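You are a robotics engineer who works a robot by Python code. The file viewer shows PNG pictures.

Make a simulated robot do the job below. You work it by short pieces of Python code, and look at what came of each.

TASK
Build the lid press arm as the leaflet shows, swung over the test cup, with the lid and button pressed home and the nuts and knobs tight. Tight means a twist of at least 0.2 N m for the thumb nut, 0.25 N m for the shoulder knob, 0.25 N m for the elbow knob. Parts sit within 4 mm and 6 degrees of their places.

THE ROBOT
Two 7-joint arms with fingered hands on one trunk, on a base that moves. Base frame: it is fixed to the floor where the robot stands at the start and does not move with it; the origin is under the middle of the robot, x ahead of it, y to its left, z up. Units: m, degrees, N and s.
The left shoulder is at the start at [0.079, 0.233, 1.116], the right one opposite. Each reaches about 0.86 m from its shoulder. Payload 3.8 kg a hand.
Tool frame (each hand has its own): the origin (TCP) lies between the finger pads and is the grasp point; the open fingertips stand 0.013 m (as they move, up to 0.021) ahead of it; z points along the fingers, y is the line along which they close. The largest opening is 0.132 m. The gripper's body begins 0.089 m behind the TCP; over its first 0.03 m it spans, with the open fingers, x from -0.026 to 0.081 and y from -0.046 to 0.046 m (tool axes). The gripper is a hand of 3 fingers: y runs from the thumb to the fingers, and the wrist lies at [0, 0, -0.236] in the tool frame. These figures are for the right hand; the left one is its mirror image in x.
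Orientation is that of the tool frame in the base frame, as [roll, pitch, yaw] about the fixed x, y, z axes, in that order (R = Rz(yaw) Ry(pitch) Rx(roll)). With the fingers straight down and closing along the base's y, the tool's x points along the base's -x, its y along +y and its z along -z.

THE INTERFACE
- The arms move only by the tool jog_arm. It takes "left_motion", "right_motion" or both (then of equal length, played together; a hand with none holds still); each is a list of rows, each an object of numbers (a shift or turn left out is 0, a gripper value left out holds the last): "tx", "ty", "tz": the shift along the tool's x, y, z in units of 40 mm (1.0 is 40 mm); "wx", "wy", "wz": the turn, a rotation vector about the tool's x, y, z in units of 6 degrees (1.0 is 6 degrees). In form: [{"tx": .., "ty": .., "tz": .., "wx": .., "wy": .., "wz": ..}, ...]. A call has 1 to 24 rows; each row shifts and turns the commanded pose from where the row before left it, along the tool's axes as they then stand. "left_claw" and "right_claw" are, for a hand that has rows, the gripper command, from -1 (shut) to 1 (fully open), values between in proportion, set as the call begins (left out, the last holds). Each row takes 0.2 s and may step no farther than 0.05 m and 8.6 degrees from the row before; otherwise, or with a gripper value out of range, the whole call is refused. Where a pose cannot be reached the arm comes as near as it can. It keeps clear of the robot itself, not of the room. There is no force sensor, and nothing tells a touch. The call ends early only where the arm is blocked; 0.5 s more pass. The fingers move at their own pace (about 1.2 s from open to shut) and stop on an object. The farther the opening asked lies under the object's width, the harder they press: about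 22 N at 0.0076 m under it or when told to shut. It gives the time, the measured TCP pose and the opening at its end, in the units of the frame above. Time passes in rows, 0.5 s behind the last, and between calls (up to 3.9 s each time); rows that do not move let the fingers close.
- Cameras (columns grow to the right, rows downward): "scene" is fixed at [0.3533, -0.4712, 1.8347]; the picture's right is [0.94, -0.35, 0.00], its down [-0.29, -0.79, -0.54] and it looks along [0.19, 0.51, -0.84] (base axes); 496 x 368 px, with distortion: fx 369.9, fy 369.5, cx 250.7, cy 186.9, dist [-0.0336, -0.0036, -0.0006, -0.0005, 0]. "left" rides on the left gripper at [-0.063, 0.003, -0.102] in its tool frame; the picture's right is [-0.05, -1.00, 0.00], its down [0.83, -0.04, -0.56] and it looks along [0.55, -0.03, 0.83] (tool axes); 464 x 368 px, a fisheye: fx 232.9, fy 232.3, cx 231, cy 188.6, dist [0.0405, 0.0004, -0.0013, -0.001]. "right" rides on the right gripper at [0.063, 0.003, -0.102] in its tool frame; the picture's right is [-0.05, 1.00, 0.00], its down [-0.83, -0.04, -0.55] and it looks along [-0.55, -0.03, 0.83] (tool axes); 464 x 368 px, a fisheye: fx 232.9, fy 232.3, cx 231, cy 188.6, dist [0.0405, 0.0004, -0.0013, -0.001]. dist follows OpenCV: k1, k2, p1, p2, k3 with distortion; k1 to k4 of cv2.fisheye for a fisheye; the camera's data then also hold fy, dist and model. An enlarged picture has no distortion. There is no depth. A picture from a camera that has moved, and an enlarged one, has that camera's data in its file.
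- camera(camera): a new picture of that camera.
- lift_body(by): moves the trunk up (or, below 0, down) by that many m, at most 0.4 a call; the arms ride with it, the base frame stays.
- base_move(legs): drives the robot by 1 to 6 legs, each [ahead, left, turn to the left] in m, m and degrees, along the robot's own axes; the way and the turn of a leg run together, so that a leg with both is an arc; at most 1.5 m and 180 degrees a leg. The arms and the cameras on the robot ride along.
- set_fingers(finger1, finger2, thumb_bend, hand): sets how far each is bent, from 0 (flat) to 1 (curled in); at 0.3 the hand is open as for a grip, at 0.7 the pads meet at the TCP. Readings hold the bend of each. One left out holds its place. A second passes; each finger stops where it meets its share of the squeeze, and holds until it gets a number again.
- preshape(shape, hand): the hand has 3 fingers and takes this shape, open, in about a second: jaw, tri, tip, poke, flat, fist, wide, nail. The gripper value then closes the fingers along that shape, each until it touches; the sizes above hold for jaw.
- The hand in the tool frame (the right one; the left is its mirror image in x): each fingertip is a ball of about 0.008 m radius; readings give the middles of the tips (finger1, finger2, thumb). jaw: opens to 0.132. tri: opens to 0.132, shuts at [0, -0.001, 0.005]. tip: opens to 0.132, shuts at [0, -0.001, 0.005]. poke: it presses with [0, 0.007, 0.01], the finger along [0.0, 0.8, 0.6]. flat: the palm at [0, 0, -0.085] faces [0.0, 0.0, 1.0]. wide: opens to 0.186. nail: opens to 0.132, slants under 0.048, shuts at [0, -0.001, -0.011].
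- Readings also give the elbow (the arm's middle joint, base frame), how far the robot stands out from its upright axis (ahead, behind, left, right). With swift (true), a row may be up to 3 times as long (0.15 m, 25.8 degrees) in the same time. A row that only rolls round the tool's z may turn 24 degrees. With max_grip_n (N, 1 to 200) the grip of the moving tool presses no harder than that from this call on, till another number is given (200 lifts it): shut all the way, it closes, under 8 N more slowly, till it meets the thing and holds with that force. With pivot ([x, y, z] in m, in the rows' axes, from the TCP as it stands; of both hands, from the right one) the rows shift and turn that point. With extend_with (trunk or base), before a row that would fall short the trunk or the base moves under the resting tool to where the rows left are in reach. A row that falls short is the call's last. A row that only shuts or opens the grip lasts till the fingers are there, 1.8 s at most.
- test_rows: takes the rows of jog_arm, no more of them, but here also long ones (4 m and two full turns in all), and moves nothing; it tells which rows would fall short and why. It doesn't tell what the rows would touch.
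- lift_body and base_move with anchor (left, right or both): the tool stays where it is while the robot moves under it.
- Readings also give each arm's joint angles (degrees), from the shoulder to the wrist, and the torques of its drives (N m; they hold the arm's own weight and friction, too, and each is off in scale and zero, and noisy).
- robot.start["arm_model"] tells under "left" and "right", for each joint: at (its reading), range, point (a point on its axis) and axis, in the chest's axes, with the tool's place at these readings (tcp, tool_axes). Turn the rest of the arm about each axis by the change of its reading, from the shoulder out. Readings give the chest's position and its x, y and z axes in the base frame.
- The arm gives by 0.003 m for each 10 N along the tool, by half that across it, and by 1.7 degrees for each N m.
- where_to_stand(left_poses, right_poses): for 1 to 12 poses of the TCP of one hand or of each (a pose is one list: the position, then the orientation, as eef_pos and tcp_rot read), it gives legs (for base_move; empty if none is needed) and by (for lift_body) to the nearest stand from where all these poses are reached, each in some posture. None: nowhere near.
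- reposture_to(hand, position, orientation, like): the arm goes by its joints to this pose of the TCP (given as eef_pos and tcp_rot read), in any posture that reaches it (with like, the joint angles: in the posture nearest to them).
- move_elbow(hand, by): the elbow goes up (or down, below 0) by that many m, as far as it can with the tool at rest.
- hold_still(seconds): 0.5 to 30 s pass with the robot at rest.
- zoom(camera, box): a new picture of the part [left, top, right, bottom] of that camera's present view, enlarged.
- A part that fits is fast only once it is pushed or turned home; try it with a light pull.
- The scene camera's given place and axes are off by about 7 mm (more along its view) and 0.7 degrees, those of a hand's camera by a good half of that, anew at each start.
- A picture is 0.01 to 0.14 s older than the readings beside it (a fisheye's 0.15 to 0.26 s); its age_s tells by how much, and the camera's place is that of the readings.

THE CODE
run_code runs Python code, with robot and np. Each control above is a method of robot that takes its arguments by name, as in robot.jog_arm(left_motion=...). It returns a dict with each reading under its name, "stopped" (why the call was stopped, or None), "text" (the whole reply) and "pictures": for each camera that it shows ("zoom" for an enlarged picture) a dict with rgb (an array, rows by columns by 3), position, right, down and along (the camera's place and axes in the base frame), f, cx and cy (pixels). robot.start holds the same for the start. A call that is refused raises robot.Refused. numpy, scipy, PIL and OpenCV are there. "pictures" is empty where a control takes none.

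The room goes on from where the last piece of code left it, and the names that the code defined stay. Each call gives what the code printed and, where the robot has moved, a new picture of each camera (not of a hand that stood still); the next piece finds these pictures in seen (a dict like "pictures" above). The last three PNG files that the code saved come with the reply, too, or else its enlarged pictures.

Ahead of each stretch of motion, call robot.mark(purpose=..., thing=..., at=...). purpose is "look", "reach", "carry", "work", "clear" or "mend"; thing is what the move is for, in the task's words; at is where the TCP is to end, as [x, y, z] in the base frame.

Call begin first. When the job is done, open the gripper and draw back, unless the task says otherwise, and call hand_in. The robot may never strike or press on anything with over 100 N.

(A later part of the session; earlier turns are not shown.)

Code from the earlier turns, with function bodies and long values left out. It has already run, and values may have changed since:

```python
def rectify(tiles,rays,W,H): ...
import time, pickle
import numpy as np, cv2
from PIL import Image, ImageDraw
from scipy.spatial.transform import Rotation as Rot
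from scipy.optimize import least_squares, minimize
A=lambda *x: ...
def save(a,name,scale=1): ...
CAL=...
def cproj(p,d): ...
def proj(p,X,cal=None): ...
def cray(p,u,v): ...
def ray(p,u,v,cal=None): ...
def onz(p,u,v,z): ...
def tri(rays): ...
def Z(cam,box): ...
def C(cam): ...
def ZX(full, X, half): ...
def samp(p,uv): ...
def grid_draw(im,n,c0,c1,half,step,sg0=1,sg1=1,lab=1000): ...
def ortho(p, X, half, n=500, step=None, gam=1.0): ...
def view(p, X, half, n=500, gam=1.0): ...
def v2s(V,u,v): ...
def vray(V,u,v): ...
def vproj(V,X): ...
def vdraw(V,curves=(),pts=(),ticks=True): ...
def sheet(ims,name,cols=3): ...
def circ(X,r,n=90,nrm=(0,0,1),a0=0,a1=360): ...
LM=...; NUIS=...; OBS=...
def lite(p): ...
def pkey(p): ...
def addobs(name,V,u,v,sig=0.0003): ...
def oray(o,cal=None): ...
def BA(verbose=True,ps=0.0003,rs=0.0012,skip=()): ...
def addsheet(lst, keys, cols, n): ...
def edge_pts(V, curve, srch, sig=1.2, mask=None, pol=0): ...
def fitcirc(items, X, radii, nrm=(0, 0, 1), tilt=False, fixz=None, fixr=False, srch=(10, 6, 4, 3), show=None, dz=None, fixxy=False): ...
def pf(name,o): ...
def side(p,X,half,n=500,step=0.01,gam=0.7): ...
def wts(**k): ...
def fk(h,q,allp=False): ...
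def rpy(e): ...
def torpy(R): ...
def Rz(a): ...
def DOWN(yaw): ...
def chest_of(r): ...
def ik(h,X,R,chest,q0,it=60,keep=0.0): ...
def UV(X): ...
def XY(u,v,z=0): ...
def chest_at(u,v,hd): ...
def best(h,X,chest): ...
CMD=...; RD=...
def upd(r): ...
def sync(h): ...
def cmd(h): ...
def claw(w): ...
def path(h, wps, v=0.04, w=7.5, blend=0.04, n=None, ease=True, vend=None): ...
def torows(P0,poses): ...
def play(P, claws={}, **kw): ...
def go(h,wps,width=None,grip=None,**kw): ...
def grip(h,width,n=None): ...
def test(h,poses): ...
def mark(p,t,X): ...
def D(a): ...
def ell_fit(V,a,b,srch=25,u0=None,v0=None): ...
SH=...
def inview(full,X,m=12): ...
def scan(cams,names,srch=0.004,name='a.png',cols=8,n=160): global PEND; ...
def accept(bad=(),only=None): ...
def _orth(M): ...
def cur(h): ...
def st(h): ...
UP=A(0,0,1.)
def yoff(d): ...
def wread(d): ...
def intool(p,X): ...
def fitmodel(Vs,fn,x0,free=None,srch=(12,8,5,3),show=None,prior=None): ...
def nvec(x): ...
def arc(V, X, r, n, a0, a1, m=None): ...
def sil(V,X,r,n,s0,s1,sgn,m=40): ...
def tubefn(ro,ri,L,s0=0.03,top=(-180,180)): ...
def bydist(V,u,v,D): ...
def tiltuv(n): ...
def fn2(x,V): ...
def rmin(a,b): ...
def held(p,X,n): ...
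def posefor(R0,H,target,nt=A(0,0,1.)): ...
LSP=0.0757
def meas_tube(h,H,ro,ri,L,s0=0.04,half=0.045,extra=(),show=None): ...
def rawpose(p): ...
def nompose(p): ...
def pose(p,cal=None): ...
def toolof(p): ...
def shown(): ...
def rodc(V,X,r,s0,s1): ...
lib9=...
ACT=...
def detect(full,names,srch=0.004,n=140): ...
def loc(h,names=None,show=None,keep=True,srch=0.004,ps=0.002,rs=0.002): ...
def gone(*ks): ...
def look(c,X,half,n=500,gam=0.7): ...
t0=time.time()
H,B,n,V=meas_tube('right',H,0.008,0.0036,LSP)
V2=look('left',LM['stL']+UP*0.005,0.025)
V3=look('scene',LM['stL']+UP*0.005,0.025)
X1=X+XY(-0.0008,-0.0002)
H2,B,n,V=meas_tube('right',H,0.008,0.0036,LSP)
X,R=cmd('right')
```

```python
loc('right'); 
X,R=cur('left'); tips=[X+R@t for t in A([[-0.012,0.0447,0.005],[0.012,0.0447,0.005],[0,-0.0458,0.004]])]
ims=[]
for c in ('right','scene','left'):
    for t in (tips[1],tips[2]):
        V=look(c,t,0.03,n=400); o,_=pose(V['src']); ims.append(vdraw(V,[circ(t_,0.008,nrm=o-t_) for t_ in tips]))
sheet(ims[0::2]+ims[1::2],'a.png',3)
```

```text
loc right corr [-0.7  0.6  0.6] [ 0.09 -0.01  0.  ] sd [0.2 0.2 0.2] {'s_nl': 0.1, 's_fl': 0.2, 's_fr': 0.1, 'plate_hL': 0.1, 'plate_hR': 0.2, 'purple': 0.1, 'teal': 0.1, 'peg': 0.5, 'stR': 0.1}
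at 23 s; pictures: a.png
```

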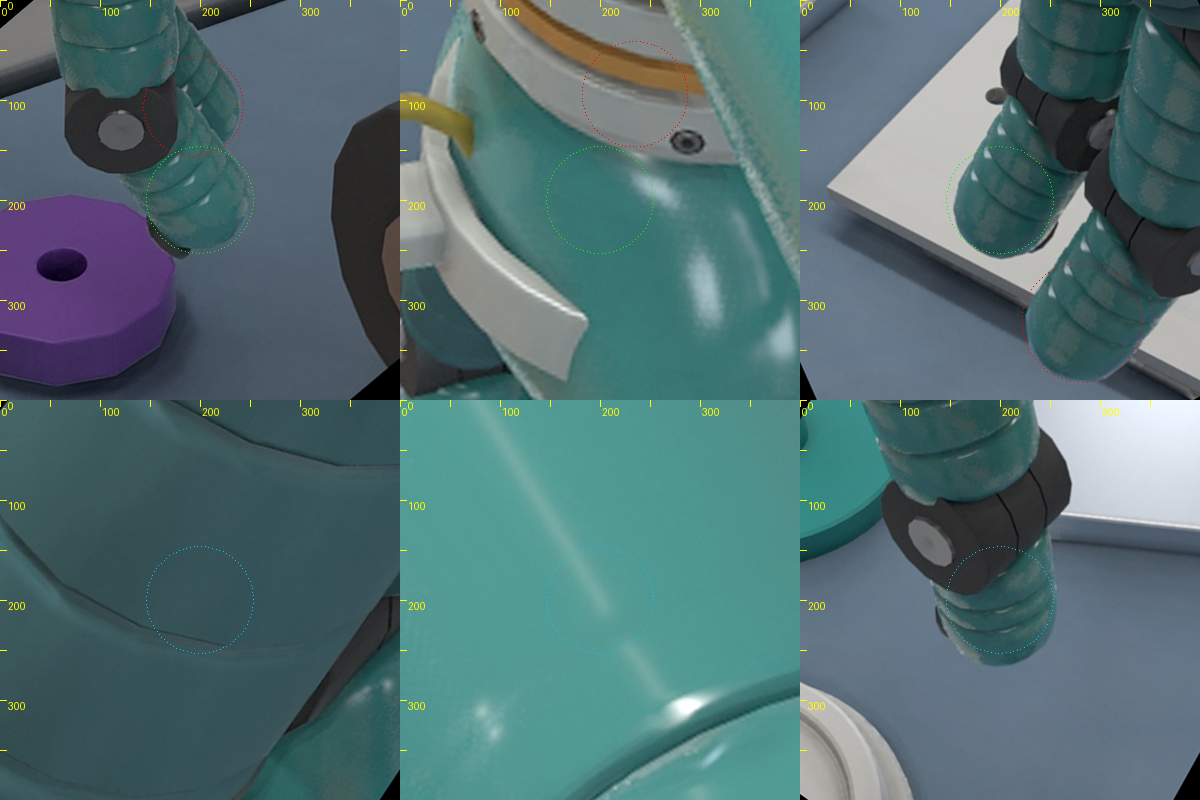

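```python
X,R=cur('right'); tl=A([[0.012,0.0232,0.0054],[-0.012,0.0228,0.0054],[0,-0.0242,0.004]]); tips=[X+R@t for t in tl]
ims=[];TV=[]
for t in tips:
    V=look('right',t,0.016,n=400); o,_=pose(V['src']); TV.append(V); ims.append(vdraw(V,[circ(t,0.0075,nrm=o-t)]))
sheet(ims,'a.png',3)
```

```text
at 23 s; pictures: a.png
```

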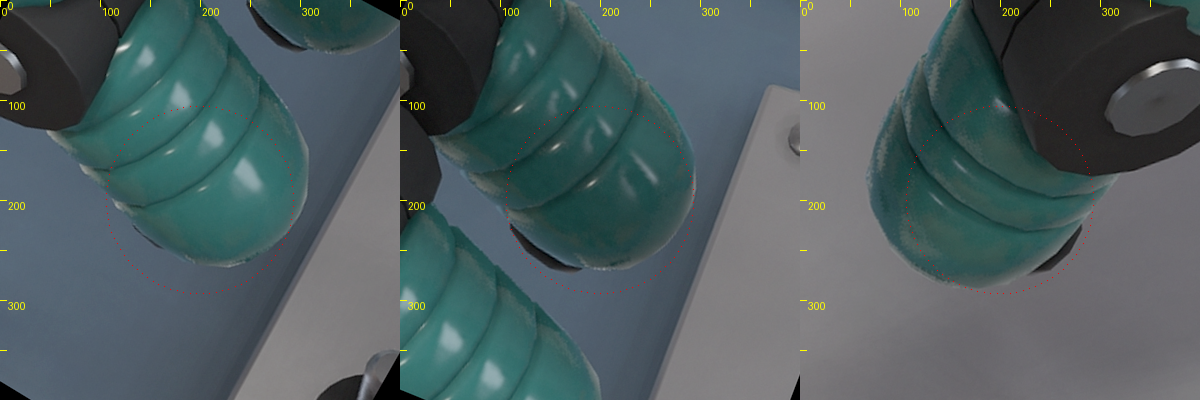

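```python
sync('right'); sync('left')
R=D(90); X=LM['sp2']+UP*0.03-R[:,1]*yoff(0.016)
mark('reach','spacer',X)
Pr=path('right',[(XY(0.55,0.12,1.05),D(170)),(XY(0.61,-0.1,1.06),D(125)),(X+UP*0.08,R),(X,R)],blend=0.06,v=0.04)
Rl=D(240); Xl=A(*LM['pad'][:2],0.872)-Rl[:,1]*yoff(0.058)
Pl=path('left',[(Xl,Rl)],n=10); Pl=[cmd('left')]*(len(Pr)-10)+Pl
test('right',Pr)
r=play({'right':Pr,'left':Pl},{'right':claw(0.024),'left':claw(0.070)})
gone('stL'); loc('right',srch=0.006); loc('left'); st('right'); st('left')
```

```text
every row is in reach
right fingertips at the last pose, as now bent (base frame): [[0.602, -0.155, 0.949], [0.607, -0.179, 0.95], [0.558, -0.176, 0.951]]
loc right corr [2.8 2.2 0.9] [ 0.02  0.01 -0.01] sd [0.2 0.3 0.2] {'t1': 0.1, 'whS': 0.0, 'sp2': 0.0, 'slv': 0.1, 'w1': 0.1, 'bush': 0.0}
loc left corr [-0.4 -1.1  0.9] [ 0.05 -0.13  0.04] sd [0.2 0.1 0.2] {'s_nl': 0.1, 's_fl': 0.3, 'plate_hR': 0.3, 'pad': 0.1, 'purple': 0.0, 'orH': 0.2, 'teal': 0.1, 'peg': 0.3}
right t 26.9 uvz [ 0.5394 -0.2743  0.9554] rpy [-180.     0.1   89.9] | meas-cmd mm [1.4 3.8 2.5] deg [-0.1   0.05 -0.1 ] | w 0.0238
   q [128.1, 94.9, -98.2, 115.4, 107.1, -83.6, 44.3] tau [12.99, -0.11, 3.87, -2.37, -0.04, -0.07, -0.02] elbow [ 0.305 -0.464  1.216] tips [[11.6, 20.0, 6.1], [-12.1, 20.0, 4.7], [0.2, -20.9, 4.3]]
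left t 26.9 uvz [0.5798 0.3742 0.8723] rpy [-179.9   -0.  -119.9] | meas-cmd mm [ 0.1 -0.5  0.3] deg [-0.06 -0.09  0.15] | w 0.0691
   q [107.7, 87.6, -88.2, 108.0, -81.0, 76.6, 13.0] tau [9.76, 5.87, 7.45, -0.6, -0.03, -0.06, -0.06] elbow [0.346 0.553 1.169] tips [[-12.2, 41.8, 4.3], [12.5, 42.0, 5.6], [-0.5, -43.2, 4.2]]
at 27 s; pictures: scene, right, left, 362_zoom.png, 363_zoom.png, 364_zoom.png
```

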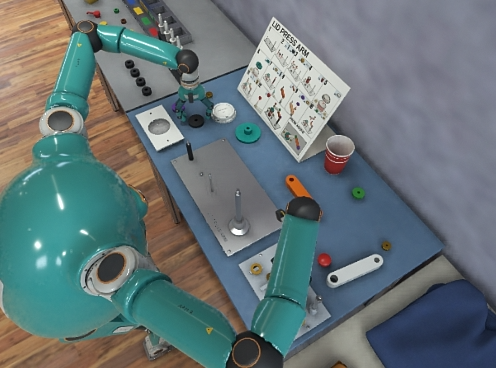

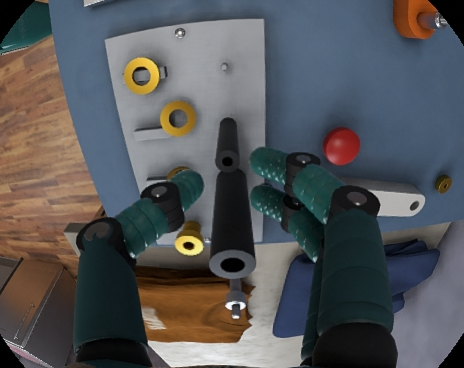

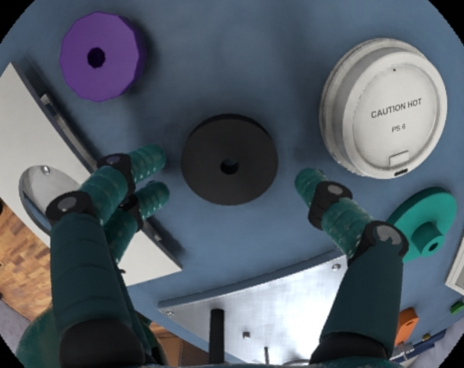

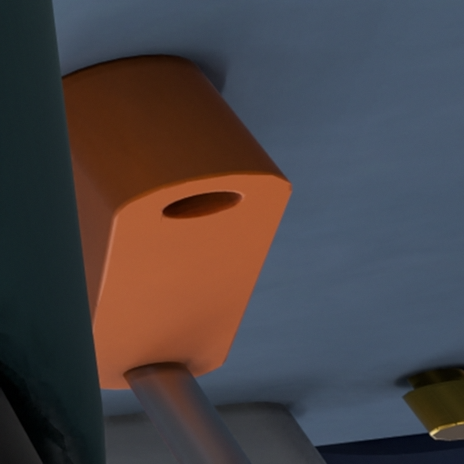

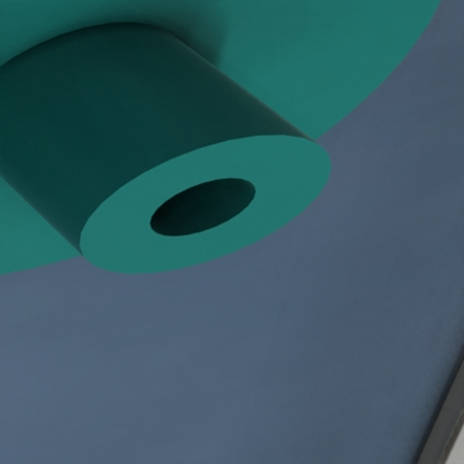

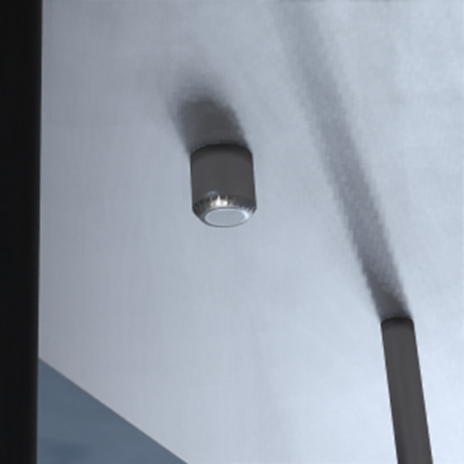

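```python
def tiny(): save(np.zeros((4,4,3),np.uint8),'t.png')
tiny()
t0=time.time(); BA(1,ps=0.001,rs=0.0012); shown(); print(time.time()-t0)
for k in ('s_nl','s_fl','s_nr','s_fr','stL','stR','peg','post','sp2','pad'): print(k,UV(LM[k]))
print(intool(C('right'),LM['sp2']),intool(C('left'),LM['pad']))
V=look('left',LM['pad'],0.04); ims=[]
x,m=fitmodel([V],lambda x,V:[arc(V,x[:3],x[3],UP,-180,180),arc(V,x[:3],x[4],UP,-180,180),arc(V,x[:3]-UP*x[5],x[3],UP,-60,60)],[*LM['pad'],0.029,0.0055,0.012],free=[1,1,0,1,1,1],show=ims); print(x,m); sheet(ims,'a.png')
```

```text
scene mm [ -4.5908  -2.5659 -11.8212] deg [ 0.3046  0.4747 -0.503 ] sd [1.3 1.7 2.2] [0.06 0.06 0.07]
left mm [-1.5447 -2.2735  0.5208] deg [0.212  0.3782 0.5304] sd [0.7 1.4 2. ] [0.05 0.06 0.07]
right mm [ 3.2501 -1.7668 -0.5166] deg [0.4315 0.0743 0.3551] sd [0.6 1.3 1.9] [0.05 0.06 0.07]
rms mm 0.10846618117877545 nuis rms [0.5075 0.5618 0.7455 0.0473 0.0275 0.0463]
left [0.535 0.196 1.249] [ 0.   -0.61  0.75] [-0.03 -0.    0.08]
right [ 0.209 -0.123  1.332] [ 0.21  0.67 -0.45] [ 0.08 -0.01 -0.02]
left [0.586 0.341 1.25 ] [ 0.22  0.21 -0.55] [ 0.06  0.01 -0.  ]
right [ 0.324 -0.032  1.333] [ 1.46 -0.3  -0.8 ] [-0.03  0.03  0.01]
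left [0.574 0.437 1.043] [-0.49  0.35 -0.34] [-0.05 -0.05 -0.1 ]
right [ 0.476 -0.218  1.065] [-0.4  -0.95 -1.24] [-0.01 -0.02 -0.  ]
right [ 0.479 -0.222  1.015] [-0.02 -0.28 -0.35] [-0.01 -0.01 -0.04]
left [0.609 0.432 1.042] [-0.19  0.35 -0.6 ] [ 0.03  0.01 -0.02]
right [0.425 0.21  1.145] [-0.63  0.65  1.42] [-0.08  0.06  0.08]
right [0.428 0.214 1.116] [-0.17 -0.71  0.89] [ 0.05 -0.03 -0.05]
right [0.427 0.211 1.1  ] [0.15 0.63 0.06] [ 0.04 -0.02  0.01]
right [ 0.54  -0.213  1.056] [0.44 0.39 0.53] [ 0.    0.03 -0.  ]
left [0.609 0.432 0.973] [-0.17 -0.69  0.55] [ 0.02 -0.05  0.03]
1.0554354190826416
s_nl [0.4329 0.2407 0.852 ]
s_fl [0.6191 0.2398 0.852 ]
s_nr [ 0.4311 -0.1356  0.852 ]
s_fr [ 0.6173 -0.1365  0.852 ]
stL [0.4858 0.2235 0.9474]
stR [0.4852 0.0714 0.9476]
peg [0.4855 0.1475 0.8593]
post [ 0.4944 -0.0827  1.0582]
sp2 [ 0.5384 -0.2783  0.9227]
pad [0.5788 0.3754 0.8513]
[-2.0629  1.3561 32.299 ] [-0.1578  1.3518 20.7037]
[0.4972 0.4782 0.8513 0.029  0.0055 0.0119] 0.2431770626055897
at 27 s; pictures: a.png
```

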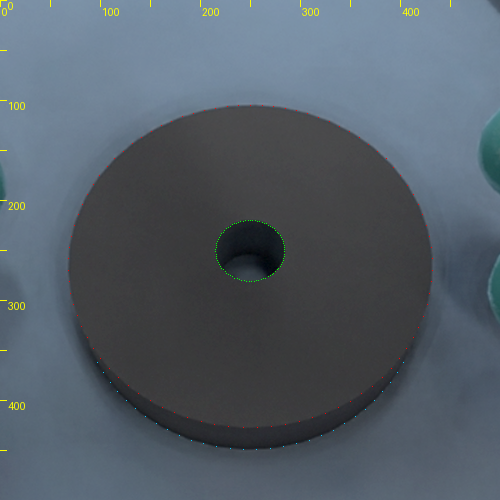

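```python
tiny(); TZ=0.8394
sync('right'); sync('left')
R=D(90); X=LM['sp2']-UP*0.010-R[:,1]*yoff(0.016)
Rl=D(240); Xl=A(*LM['pad'][:2],TZ+0.0143)-Rl[:,1]*yoff(0.058)
mark('reach','spacer and pad',X)
Pr=path('right',[(X+UP*0.025,R),(X,R)],n=6); Pl=path('left',[(Xl,Rl)],n=6)
play({'right':Pr,'left':Pl})
loc('right',['t1','whS','sp2','slv','w1','bush']); loc('left',['s_nl','s_fl','plate_hR','pad','purple','teal']); st('right'); st('left')
print(intool(C('right'),LM['sp2']),intool(C('left'),LM['pad']))
```

```text
loc right corr [ 1.   1.5 -1.3] [-0.03 -0.01  0.03] sd [0.2 0.2 0.2] {'t1': 0.1, 'whS': 0.0, 'sp2': 0.1, 'slv': 0.1, 'w1': 0.1, 'bush': 0.1}
loc left corr [ 0.2 -0.4  0.5] [0.03 0.06 0.01] sd [0.2 0.2 0.3] {'s_nl': 0.1, 's_fl': 0.4, 'pad': 0.1, 'purple': 0.0, 'teal': 0.2}
right t 28.5 uvz [ 0.5376 -0.2775  0.9119] rpy [-179.9    0.1   89.9] | meas-cmd mm [ 1.5  0.8 -0.8] deg [-0.05  0.05 -0.08] | w 0.0238
   q [124.9, 94.0, -102.4, 116.6, 103.3, -77.0, 44.8] tau [13.47, 0.58, 3.91, -1.91, -0.08, 0.0, 0.05] elbow [ 0.309 -0.462  1.207] tips [[11.6, 20.0, 6.1], [-12.1, 20.0, 4.7], [0.2, -20.9, 4.3]]
left t 28.5 uvz [0.5788 0.3749 0.8547] rpy [-179.9   -0.  -120.3] | meas-cmd mm [-0.5 -0.1  1. ] deg [-0.1  -0.1  -0.27] | w 0.0692
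   q [105.6, 86.9, -88.8, 108.1, -82.5, 74.3, 13.0] tau [9.61, 5.63, 7.06, -0.92, -0.05, -0.13, -0.12] elbow [0.347 0.55  1.168] tips [[-12.2, 41.8, 4.3], [12.5, 42.0, 5.6], [-0.5, -43.2, 4.2]]
[ -0.8126   0.756  -10.7805] [-0.3697  0.2574  3.4165]
at 29 s; pictures: scene, right, left
```

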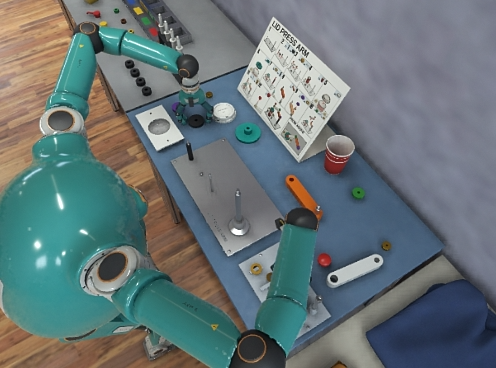

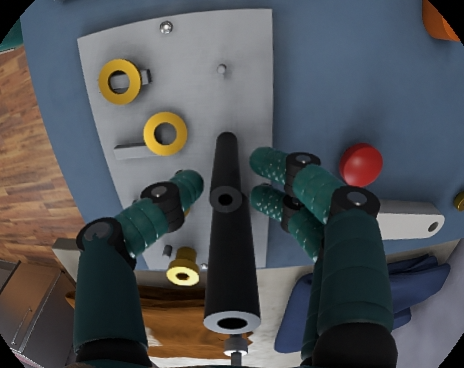

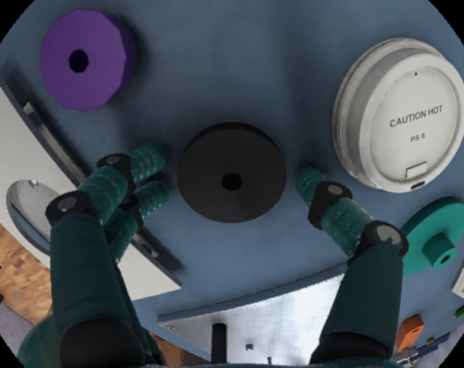

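```python
tiny()
sync('right'); sync('left')
X,R=cmd('right'); Xl,Rl=cmd('left')
mark('reach','spacer and pad',X)
play({'right':[(X+R@A(-0.0008,-0.0014,0),R)]*2,'left':[(Xl-UP*0.0013,Rl)]*2})
play({'right':[cmd('right')],'left':[cmd('left')]},{'right':-1,'left':-1},max_grip_n=7)
st('right'); st('left')
```

```text
right t 30.5 uvz [ 0.5361 -0.2791  0.9111] rpy [-179.9   -0.    89.9] | meas-cmd mm [-0.1 -0.8 -0.8] deg [ 0.09  0.03 -0.06] | w 0.0057
   q [124.8, 94.4, -102.4, 117.0, 103.3, -77.0, 44.8] tau [12.82, -0.23, 3.57, -1.63, -0.01, 0.11, -0.01] elbow [ 0.309 -0.467  1.208] tips [[12.1, 10.5, 5.8], [-11.6, 10.5, 5.0], [0.8, -12.0, 3.5]]
left t 30.5 uvz [0.5787 0.3745 0.854 ] rpy [ 179.9   -0.2 -120.3] | meas-cmd mm [-0.1 -0.4  0.5] deg [ 0.03  0.3  -0.05] | w 0.052
   q [105.6, 86.7, -88.8, 107.9, -82.5, 74.5, 13.0] tau [9.38, 4.74, 6.49, -0.95, -0.04, -0.17, -0.05] elbow [0.347 0.55  1.166] tips [[-11.7, 34.6, 5.4], [11.9, 34.6, 5.3], [-0.2, -32.5, 3.4]]
at 31 s; pictures: scene, right, left
```

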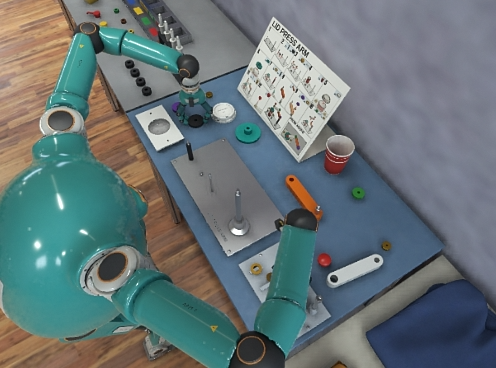

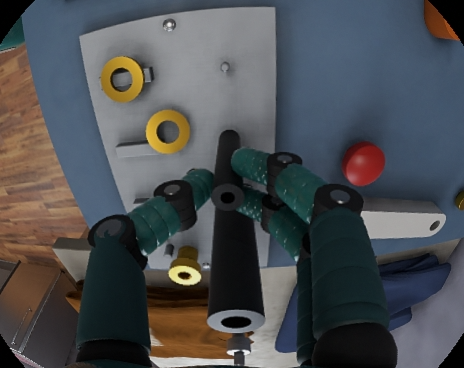

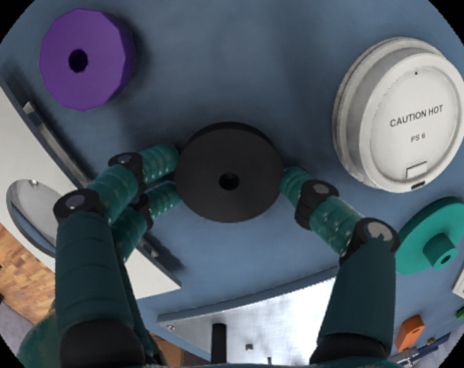

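```python
gone('sp2','pad')
X,R=cmd('right'); Xl,Rl=cmd('left')
H=held(C('right'),X+R@A(0,0.002,0.064),UP); H=(A(0,0.002,0.064),A(0,0,-1.))
Xg,Rg=posefor(D(180),H,LM['stR']+UP*0.02)
mark('carry','spacer',Xg)
Pr=path('right',[(X+UP*0.03,R)],v=0.012,ease=False); save_cmd=CMD['right']; CMD['right']=Pr[-1]
Pr+=path('right',[(X+UP*0.13,R),(XY(0.61,-0.12,1.06),D(125)),(XY(0.56,0.04,1.06),D(170)),(Xg+UP*0.02,Rg),(Xg,Rg)],blend=0.06,v=0.04); CMD['right']=save_cmd
Pl=path('left',[(Xl+UP*0.06,Rl),(XY(0.59,0.33,0.97),D(245))],n=14)
print(len(Pr))
play({'right':Pr,'left':Pl})
ACT.append('stL')
loc('right'); loc('left'); st('right'); st('left')
ims=[]
H,B,n,V=meas_tube('right',H,0.008,0.0036,0.075,show=ims); print(H,'off mm',UV(B-LM['stR'])*1000)
ims.append(vdraw(look('left',LM['stR']+UP*0.015,0.035,n=600),[circ(B,0.008,nrm=n),circ(LM['stR'],0.002)]))
sheet(ims,'a.png')
```

```text
21
loc right corr [0.6 0.8 3. ] [-0.04 -0.15  0.05] sd [0.2 0.2 0.1] {'s_nl': 0.1, 's_nr': 0.1, 's_fr': 0.2, 't1': 0.1, 'plate_hR': 0.0, 'purple': 0.1, 'orH': 0.2, 'whS': 0.1, 'w1': 0.2, 'peg': 0.3, 'stR': 0.3, 'stL': 0.3}
loc left corr [-0.1  1.  -0.2] [-0.05  0.03  0.01] sd [0.2 0.2 0.2] {'s_nr': 0.3, 's_fr': 0.1, 't1': 0.6, 'plate_hL': 0.1, 'green': 0.2, 'teal': 0.2, 'peg': 0.2, 'stR': 0.0}
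right t 35.1 uvz [0.4845 0.0673 1.0354] rpy [-179.9    0.1 -179.6] | meas-cmd mm [-0.6 -2.1  3.9] deg [-0.1  -0.11  0.4 ] | w 0.0052
   q [138.5, 44.0, -81.0, 104.6, 117.8, -87.3, -0.7] tau [18.47, 2.78, 3.72, -3.12, -0.03, 0.05, -0.05] elbow [ 0.454 -0.232  1.269] tips [[12.1, 10.5, 5.8], [-12.0, 7.8, 4.6], [0.8, -12.0, 3.5]]
left t 35.1 uvz [0.5902 0.3298 0.969 ] rpy [ 180.    -0.  -115.1] | meas-cmd mm [ 0.2 -0.2 -1. ] deg [ 0.    0.03 -0.06] | w 0.0507
   q [119.1, 83.3, -83.7, 104.8, -73.7, 89.3, 22.2] tau [10.68, 2.95, 7.22, -1.2, -0.02, 0.0, -0.02] elbow [0.369 0.532 1.2  ] tips [[-11.7, 34.6, 5.4], [11.9, 34.6, 5.3], [-0.2, -32.5, 3.4]]
tube bottom [0.4873 0.0677 0.9713] tilt [-2.36  2.95] med 0.23
(array([-0.0026,  0.0006,  0.0641]), array([ 0.0388,  0.0498, -0.998 ])) off mm [ 2.132  -3.6404 23.7627]
at 35 s; pictures: scene, right, left, a.png
```

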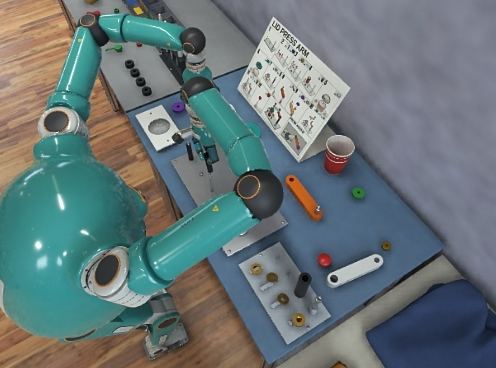

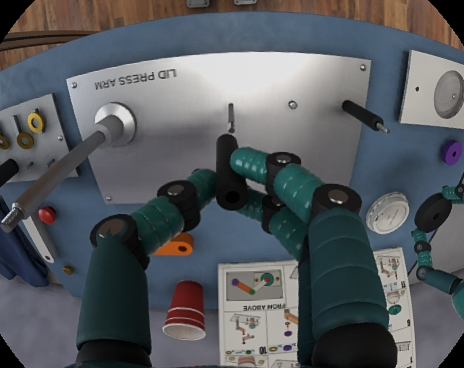

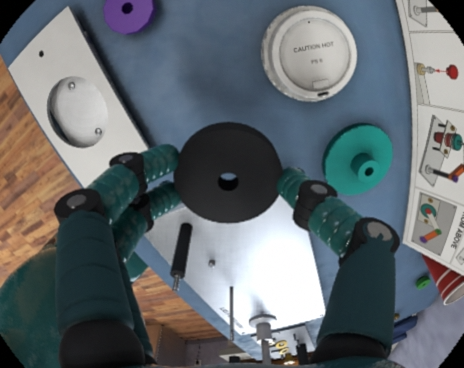

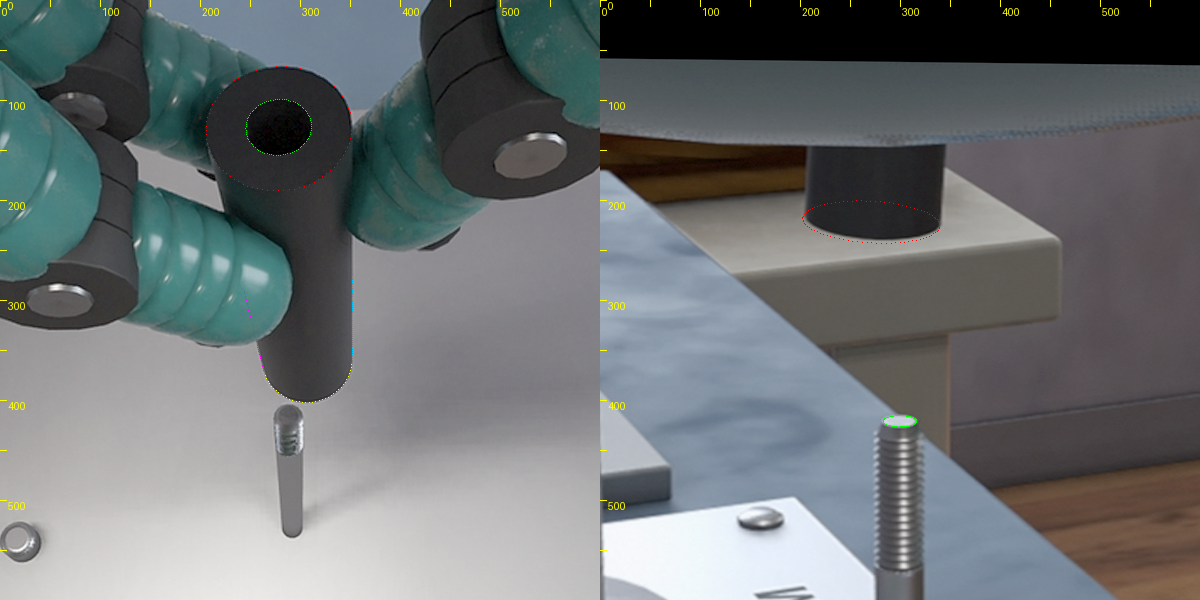

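```python
sync('right')
Xg,Rg=posefor(cmd('right')[1],H,LM['stR']+UP*0.003)
mark('carry','spacer',Xg)
go('right',[(Xg+UP*0.008,Rg),(Xg,Rg)],v=0.008)
loc('right',['s_nl','s_nr','s_fr','t1','plate_hR','purple','orH','whS','w1','peg','stL']); st('right')
H,B,n,V=meas_tube('right',H,0.008,0.0036,0.075); print(H, 'off mm',UV(B-LM['stR'])*1000)
sheet([vdraw(look(c,LM['stR']+UP*0.005,0.02,n=400),[circ(B,0.008,nrm=n),circ(LM['stR'],0.002)]) for c in ('left','scene')],'b.png')
```

```text
loc right corr [0.3 1.  0.3] [ 0.05 -0.04 -0.05] sd [0.2 0.2 0.1] {'s_nl': 0.1, 's_nr': 0.1, 's_fr': 0.1, 't1': 0.1, 'plate_hR': 0.0, 'purple': 0.1, 'orH': 0.1, 'whS': 0.0, 'w1': 0.1, 'peg': 0.3, 'stL': 0.2}
right t 36.4 uvz [0.4856 0.0678 1.0108] rpy [ 177.2   -2.4 -179.7] | meas-cmd mm [ 0.5  0.2 -3.8] deg [-0.01  0.16 -0.18] | w 0.0052
   q [134.7, 45.1, -80.8, 105.9, 116.9, -84.0, -1.3] tau [18.98, 2.78, 3.77, -2.65, 0.02, 0.07, 0.03] elbow [ 0.463 -0.243  1.251] tips [[12.1, 10.5, 5.8], [-12.0, 7.8, 4.6], [0.8, -12.0, 3.5]]
tube bottom [0.4856 0.0715 0.9467] tilt [0.06 0.01] med 0.25
(array([-0.0027,  0.0005,  0.0642]), array([ 0.0405,  0.0499, -0.9979])) off mm [ 0.4356  0.1472 -0.8391]
at 36 s; pictures: scene, right, b.png
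```

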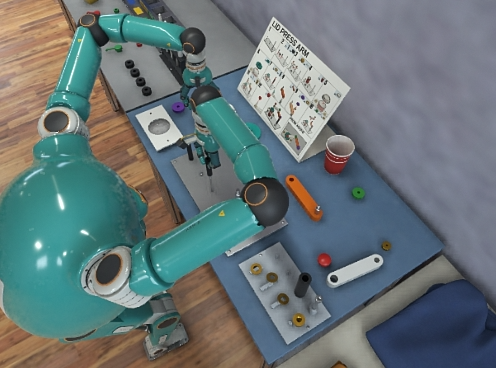

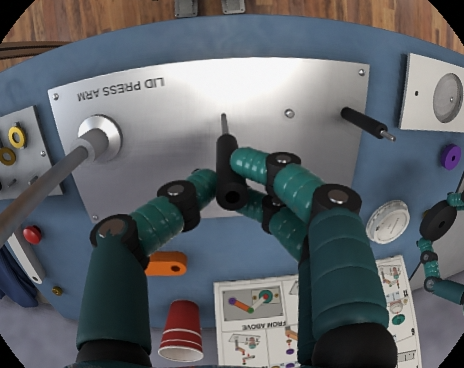

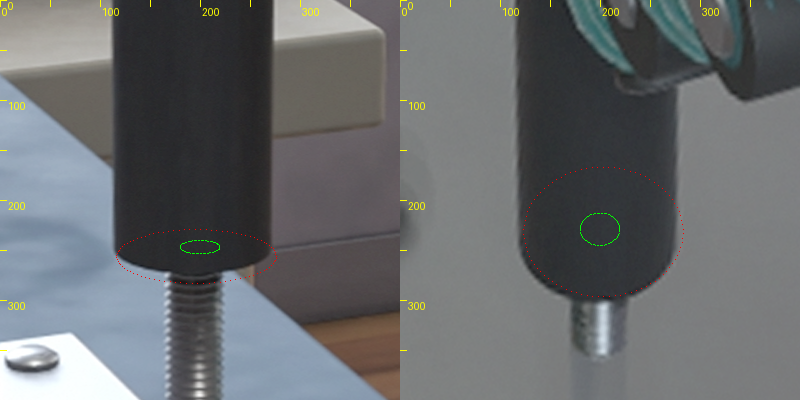

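```python
tiny(); sync('right'); X,R=cmd('right')
mark('carry','spacer',X-UP*0.093)
go('right',[(X-UP*0.015,R)],v=0.005); st('right')
H2,B,n,V=meas_tube('right',H,0.008,0.0036,0.075); print(H2)
if np.linalg.norm(H2[0]-H[0])<0.0015 and abs((cur('right')[0]-cmd('right')[0])[2])<0.004:
    go('right',[(X-UP*0.093,R)],v=0.014); st('right')
    sheet([vdraw(look(c,LM['stR']-UP*0.045,0.06,n=400)) for c in ('left','scene')],'b.png')
```

```text
right t 37.8 uvz [0.486  0.068  0.9941] rpy [ 177.3   -2.4 -179.7] | meas-cmd mm [ 0.4  0.1 -1.7] deg [-0.15 -0.02  0.01] | w 0.0052
   q [134.2, 45.0, -82.5, 107.0, 115.9, -82.0, -1.1] tau [18.76, 2.87, 3.68, -2.75, -0.07, 0.12, -0.01] elbow [ 0.468 -0.243  1.246] tips [[12.1, 10.5, 5.8], [-12.0, 7.8, 4.6], [0.8, -12.0, 3.5]]
tube bottom [0.486  0.0715 0.9302] tilt [-0.01  0.16] med 0.25
(array([-0.0027,  0.0005,  0.064 ]), array([ 0.0414,  0.0497, -0.9979]))
right t 39.7 uvz [0.4842 0.0701 0.9177] rpy [ 177.2   -2.4 -179.7] | meas-cmd mm [-1.4  2.2 -0.2] deg [-0.08  0.04  0.05] | w 0.0052
   q [127.2, 42.5, -87.4, 110.5, 106.8, -74.8, 2.0] tau [19.62, 2.45, 3.78, -2.29, -0.05, 0.11, -0.01] elbow [ 0.48  -0.238  1.207] tips [[12.1, 10.5, 5.8], [-12.0, 7.8, 4.6], [0.8, -12.0, 3.5]]
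at 40 s; pictures: scene, right, b.png
```

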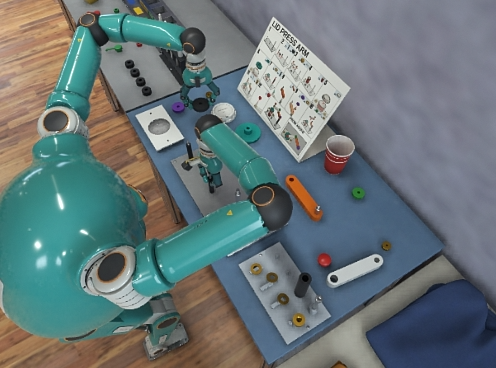

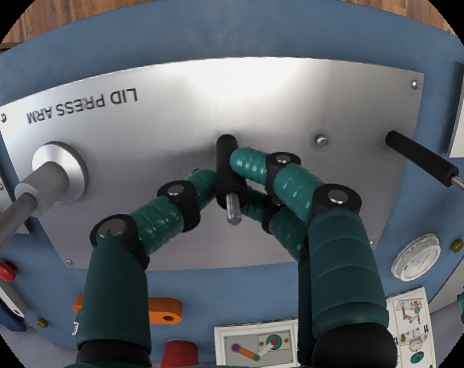

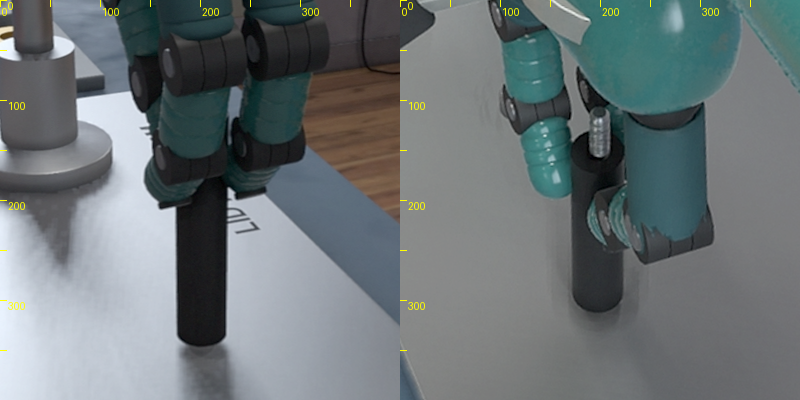

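```python
ims=[]
def meas_disc(h,H,radii,thick=None,half=None,tilt=True,show=None,arcs=None,n_=600,srch=(20,14,10,6,4,3),gam=0.7):
    # H: top centre and normal in the tool frame
    p=C(h); T,R=toolof(p); X=T+R@H[0]; n=R@H[1]; half=half or max(radii)*1.5
    V=view(ZX(p,X,half*1.15),X,half,n=n_,gam=gam)
    def fn(x,V):
        n=nvec(x); c=[arc(V,x[:3],r,n,*a) for i,r in enumerate(radii) for a in ((arcs or {}).get(i) or [(-180,180)])]
        if thick: c.append(arc(V,x[:3]-n*thick,radii[0],n,-50,50))
        return c
    x,m=fitmodel([V],fn,[*X,n[0]/n[2],n[1]/n[2]],free=[1,1,1,tilt,tilt],srch=srch,show=show)
    n=nvec(x); print('disc top',UV(x[:3]),'tilt',tiltuv(n),'med %.2f'%m)
    H=held(p,x[:3],n); print('  in tool',(H[0]*1000).round(1),H[1].round(3))
    return H,x[:3],n,V
HL=(A(0,0.001,0.0027),A(0,0,-1.))
HL,_,_,_=meas_disc('left',HL,[0.029,0.0055],0.012,show=ims)
sync('right'); X,R=cmd('right')
Xpark=XY(0.66,-0.11,1.0)
mark('clear','spacer',Xpark)
grip('right',0.034)
Pr=path('right',[(X+UP*0.12,R),(XY(0.62,0.02,1.04),D(245)),(Xpark,D(295))],blend=0.05,v=0.04,w=8); test('right',Pr)
play({'right':Pr}); st('right')
sync('left')
Xg,Rg=posefor(D(235),HL,LM['peg']+UP*(0.012+0.012))
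mark('carry','pad',Xg)
Pl=path('left',[(XY(0.57,0.19,0.99),Rg),(Xg+UP*0.09,Rg),(Xg,Rg)],blend=0.05,v=0.03); test('left',Pl)
q=RD['left_joint angles']
for X_,R_ in Pl[::3]:
    q,e,el=ik('left',X_,R_,chest_of(RD),q); print(UV(X_).round(3),UV(el).round(3),q.round(0))
sheet(ims,'a.png')
```

```text
disc top [0.5882 0.3302 0.9658] tilt [-0.44  0.27] med 0.28
  in tool [-0.3  2.2  3.2] [-0.002  0.01  -1.   ]
every row is in reach
right fingertips at the last pose, as now bent (base frame): [[0.657, -0.011, 0.995], [0.643, 0.009, 0.995], [0.691, 0.029, 0.996]]
right t 45.7 uvz [ 0.6597 -0.113   0.9995] rpy [180.    0.1 -65.1] | meas-cmd mm [-0.3 -3.  -0.5] deg [ 0.1   0.05 -0.06] | w 0.0334
   q [119.1, 58.2, -73.7, 82.5, 102.4, -98.4, -152.9] tau [21.28, 2.21, 3.38, -1.8, -0.13, -0.06, -0.03] elbow [ 0.456 -0.329  1.185] tips [[12.3, 24.5, 5.3], [-12.5, 24.9, 4.3], [0.5, -26.2, 3.6]]
every row is in reach
left fingertips at the last pose, as now bent (base frame): [[0.423, 0.261, 0.881], [0.414, 0.239, 0.881], [0.481, 0.222, 0.881]]
[0.589 0.322 0.971] [0.369 0.525 1.2  ] [120.  83. -83. 105. -73.  90.  23.]
[0.578 0.247 0.982] [0.404 0.489 1.208] [123.  74. -82. 107. -72.  90.  29.]
[0.542 0.176 0.985] [0.43  0.451 1.217] [126.  66. -81. 112. -70.  89.  38.]
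[0.488 0.146 0.942] [0.442 0.438 1.208] [124.  63. -82. 123. -74.  83.  51.]
[0.487 0.146 0.887] [0.452 0.435 1.181] [119.  61. -86. 125. -82.  78.  54.]
at 46 s; pictures: scene, right, a.png
```

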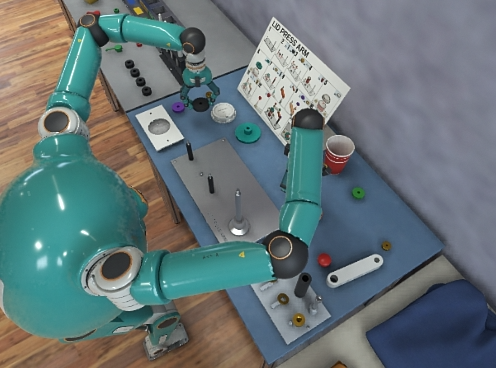

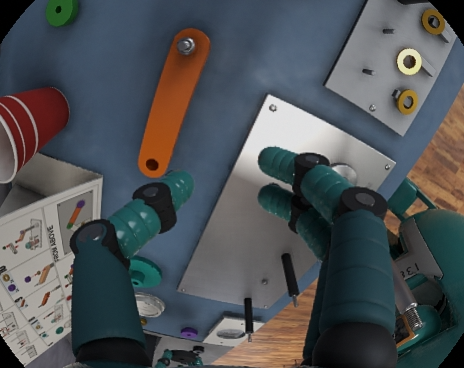

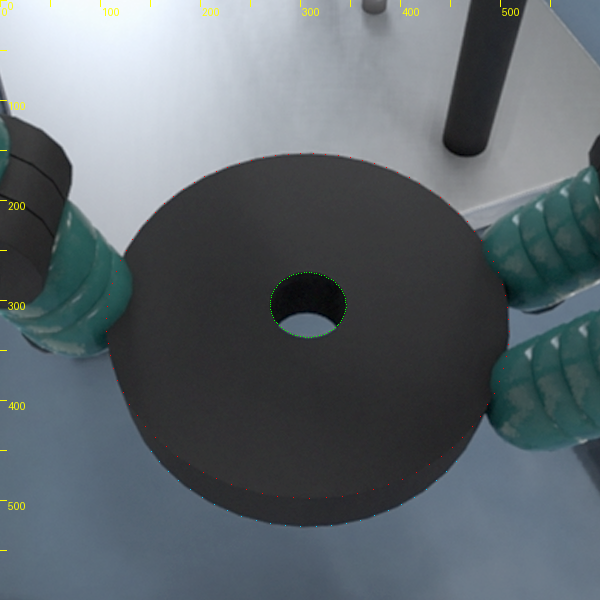

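```python
play({'left':Pl})
loc('left'); loc('right'); st('left')
ims=[]
HL,Xt,n,V=meas_disc('left',HL,[0.029,0.0055],0.012); print('off',UV(Xt-LM['peg'])*1000)
sheet([vdraw(look(c,LM['peg']+UP*0.01,0.045,n=450),[circ(Xt,0.029,nrm=n),circ(Xt-n*0.012,0.029,nrm=n),circ(LM['peg'],0.0033)]) for c in ('left','right','scene')],'b.png')
```

```text
loc left corr [-1.  -1.3  3.2] [0.06 0.01 0.01] sd [0.2 0.2 0.2] {'s_fr': 0.1, 'whB': 0.1, 'stR': 0.0, 'stL': 0.0}
loc right corr [ 2.  -0.4  0.5] [-0.02  0.01  0.1 ] sd [0.2 0.1 0.1] {'s_fl': 0.1, 's_nr': 0.0, 's_fr': 0.1, 't1': 0.2, 'plate_hL': 0.0, 'plate_hR': 0.1, 'purple': 0.0, 'green': 0.1, 'orH': 0.1, 'teal': 0.1, 'w1': 0.0, 'stR': 0.1, 'stL': 0.1}
left t 48.7 uvz [0.4865 0.1467 0.8881] rpy [ 179.4   -0.  -125. ] | meas-cmd mm [-0.6  0.7  1.6] deg [-0.09  0.12  0.01] | w 0.0507
   q [117.3, 60.1, -86.7, 124.5, -82.4, 77.9, 53.6] tau [11.26, 3.54, 6.75, -0.99, -0.12, -0.11, 0.02] elbow [0.454 0.438 1.184] tips [[-11.7, 34.6, 5.4], [11.9, 34.6, 5.3], [-0.2, -32.5, 3.4]]
disc top [0.4849 0.1481 0.8848] tilt [0.23 0.21] med 0.49
  in tool [-0.2  2.1  3.4] [-0.005  0.009 -1.   ]
off [-0.5664  0.5917 25.438 ]
at 49 s; pictures: scene, left, b.png
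```

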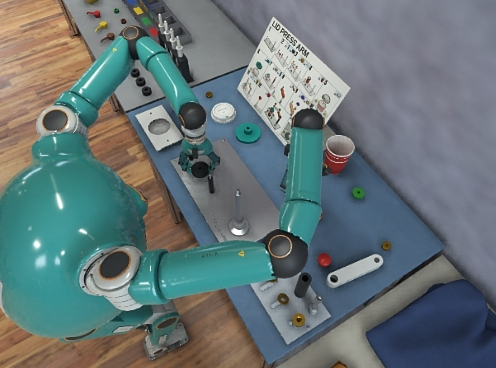

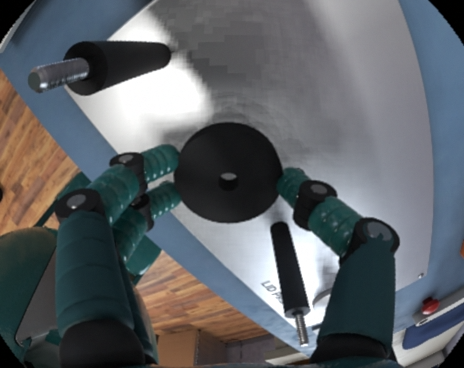

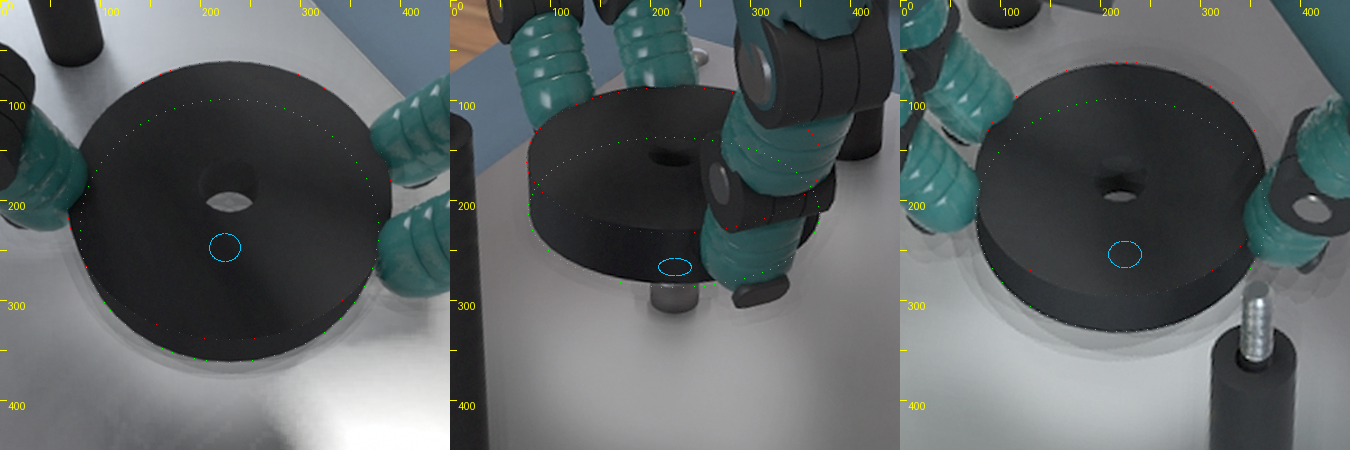

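```python
sync('left')
Xg,Rg=posefor(cmd('left')[1],HL,A(*LM['peg'][:2],0.8513+0.012+0.0003))
mark('carry','pad',Xg)
go('left',[(Xg+UP*0.012,Rg),(Xg,Rg)],v=0.005,blend=0.003)
loc('left',['s_fr','whB','stR','stL','s_nr','t1']); st('left')
HL2,Xt,n,V=meas_disc('left',HL,[0.029,0.0055],0.012); print('off',UV(Xt-LM['peg'])*1000)
sheet([vdraw(look(c,LM['peg'],0.045,n=450)) for c in ('left','right','scene')],'b.png')
```

```text
loc left corr [-2.   5.2  0.7] [ 0.02 -0.25 -0.13] sd [0.7 0.6 0.7] {'s_fr': 0.3, 's_nr': 0.3}
left t 50.3 uvz [0.4872 0.1519 0.8674] rpy [ 179.6    0.6 -125.2] | meas-cmd mm [0.2 5.8 0.5] deg [ 0.22 -0.28 -0.19] | w 0.0507
   q [115.3, 58.6, -88.0, 124.1, -85.6, 76.9, 54.6] tau [11.0, 3.3, 6.4, -0.67, -0.48, -0.3, -0.06] elbow [0.456 0.43  1.166] tips [[-11.7, 34.6, 5.4], [11.9, 34.6, 5.3], [-0.3, -31.7, 3.5]]
disc top [0.4855 0.1535 0.8645] tilt [-0.25  0.12] med 0.27
  in tool [-0.3  2.3  3. ] [-0.01   0.012 -1.   ]
off [0.0583 6.0305 5.1544]
at 50 s; pictures: scene, left, b.png
```

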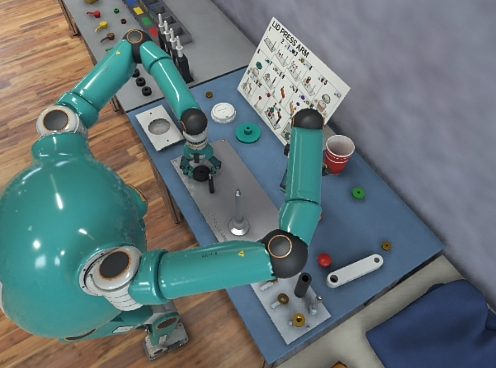

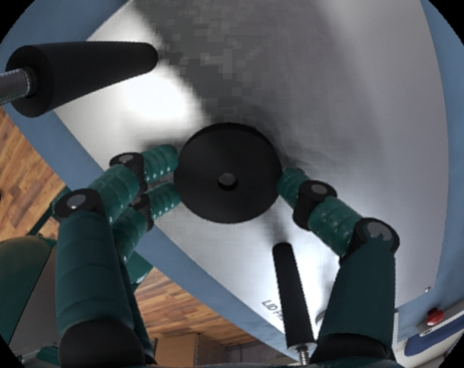

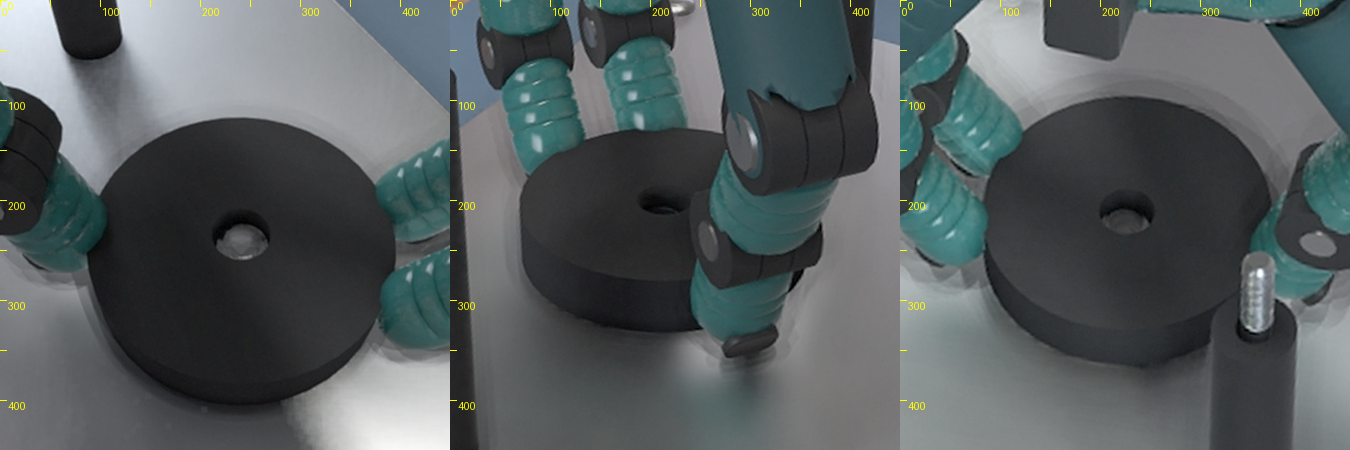

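```python
NUIS.pop(pkey(C('left')),None); gone('peg')
X,R=cmd('left')
Pc=(LM['plate_hL']+LM['plate_hR'])/2; dP=UV(LM['plate_hL']-LM['plate_hR']); aP=np.degrees(np.arctan2(dP[1],dP[0]))-90
print(UV(Pc),aP,np.linalg.norm(dP),np.linalg.norm(LM['stL']-LM['stR']))
mark('clear','pad',X+UP*0.11)
grip('left',0.068)
go('left',[(X+UP*0.115,R)],v=0.03)
mark('reach','holder plate',Pc+UP*0.04)
Pl=path('left',[(XY(0.46,0.37,0.995),D(265)),(Pc+UP*0.08,D(270+aP)),(Pc+UP*0.04,None)],blend=0.05,v=0.035); test('left',Pl)
play({'left':Pl},{'left':claw(0.122)})
loc('left'); st('left')
p=C('left'); im=ortho(ZX(p,Pc,0.13),Pc,0.115,n=700,step=0.02)
sheet([im,vdraw(look('right',LM['peg'],0.1,n=700))],'a.png')
```

```text
[0.4492 0.4081 0.8584] 0.6877463190861874 0.15204155811097408 0.15207750333682762
every row is in reach
left fingertips at the last pose, as now bent (base frame): [[0.32, 0.488, 0.892], [0.325, 0.465, 0.892], [0.406, 0.494, 0.893]]
loc left corr [-0.5  0.1  0.7] [-0.06  0.09 -0.01] sd [0.2 0.3 0.3] {'s_nl': 0.1, 'plate_hL': 0.1, 'plate_hR': 0.0, 'purple': 0.1, 'teal': 0.0}
left t 56.2 uvz [0.4502 0.4092 0.8978] rpy [179.9   0.3 -89.2] | meas-cmd mm [ 1.1  1.1 -0.6] deg [0.29 0.06 0.12] | w 0.1228
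   q [107.3, 111.0, -87.3, 133.3, -80.6, 76.7, 45.7] tau [5.27, 3.4, 6.16, -0.95, 0.01, -0.02, -0.04] elbow [0.223 0.592 1.194] tips [[-12.0, 69.4, 5.7], [11.9, 68.9, 5.4], [0.2, -70.2, 4.0]]
at 56 s; pictures: scene, left, a.png
```

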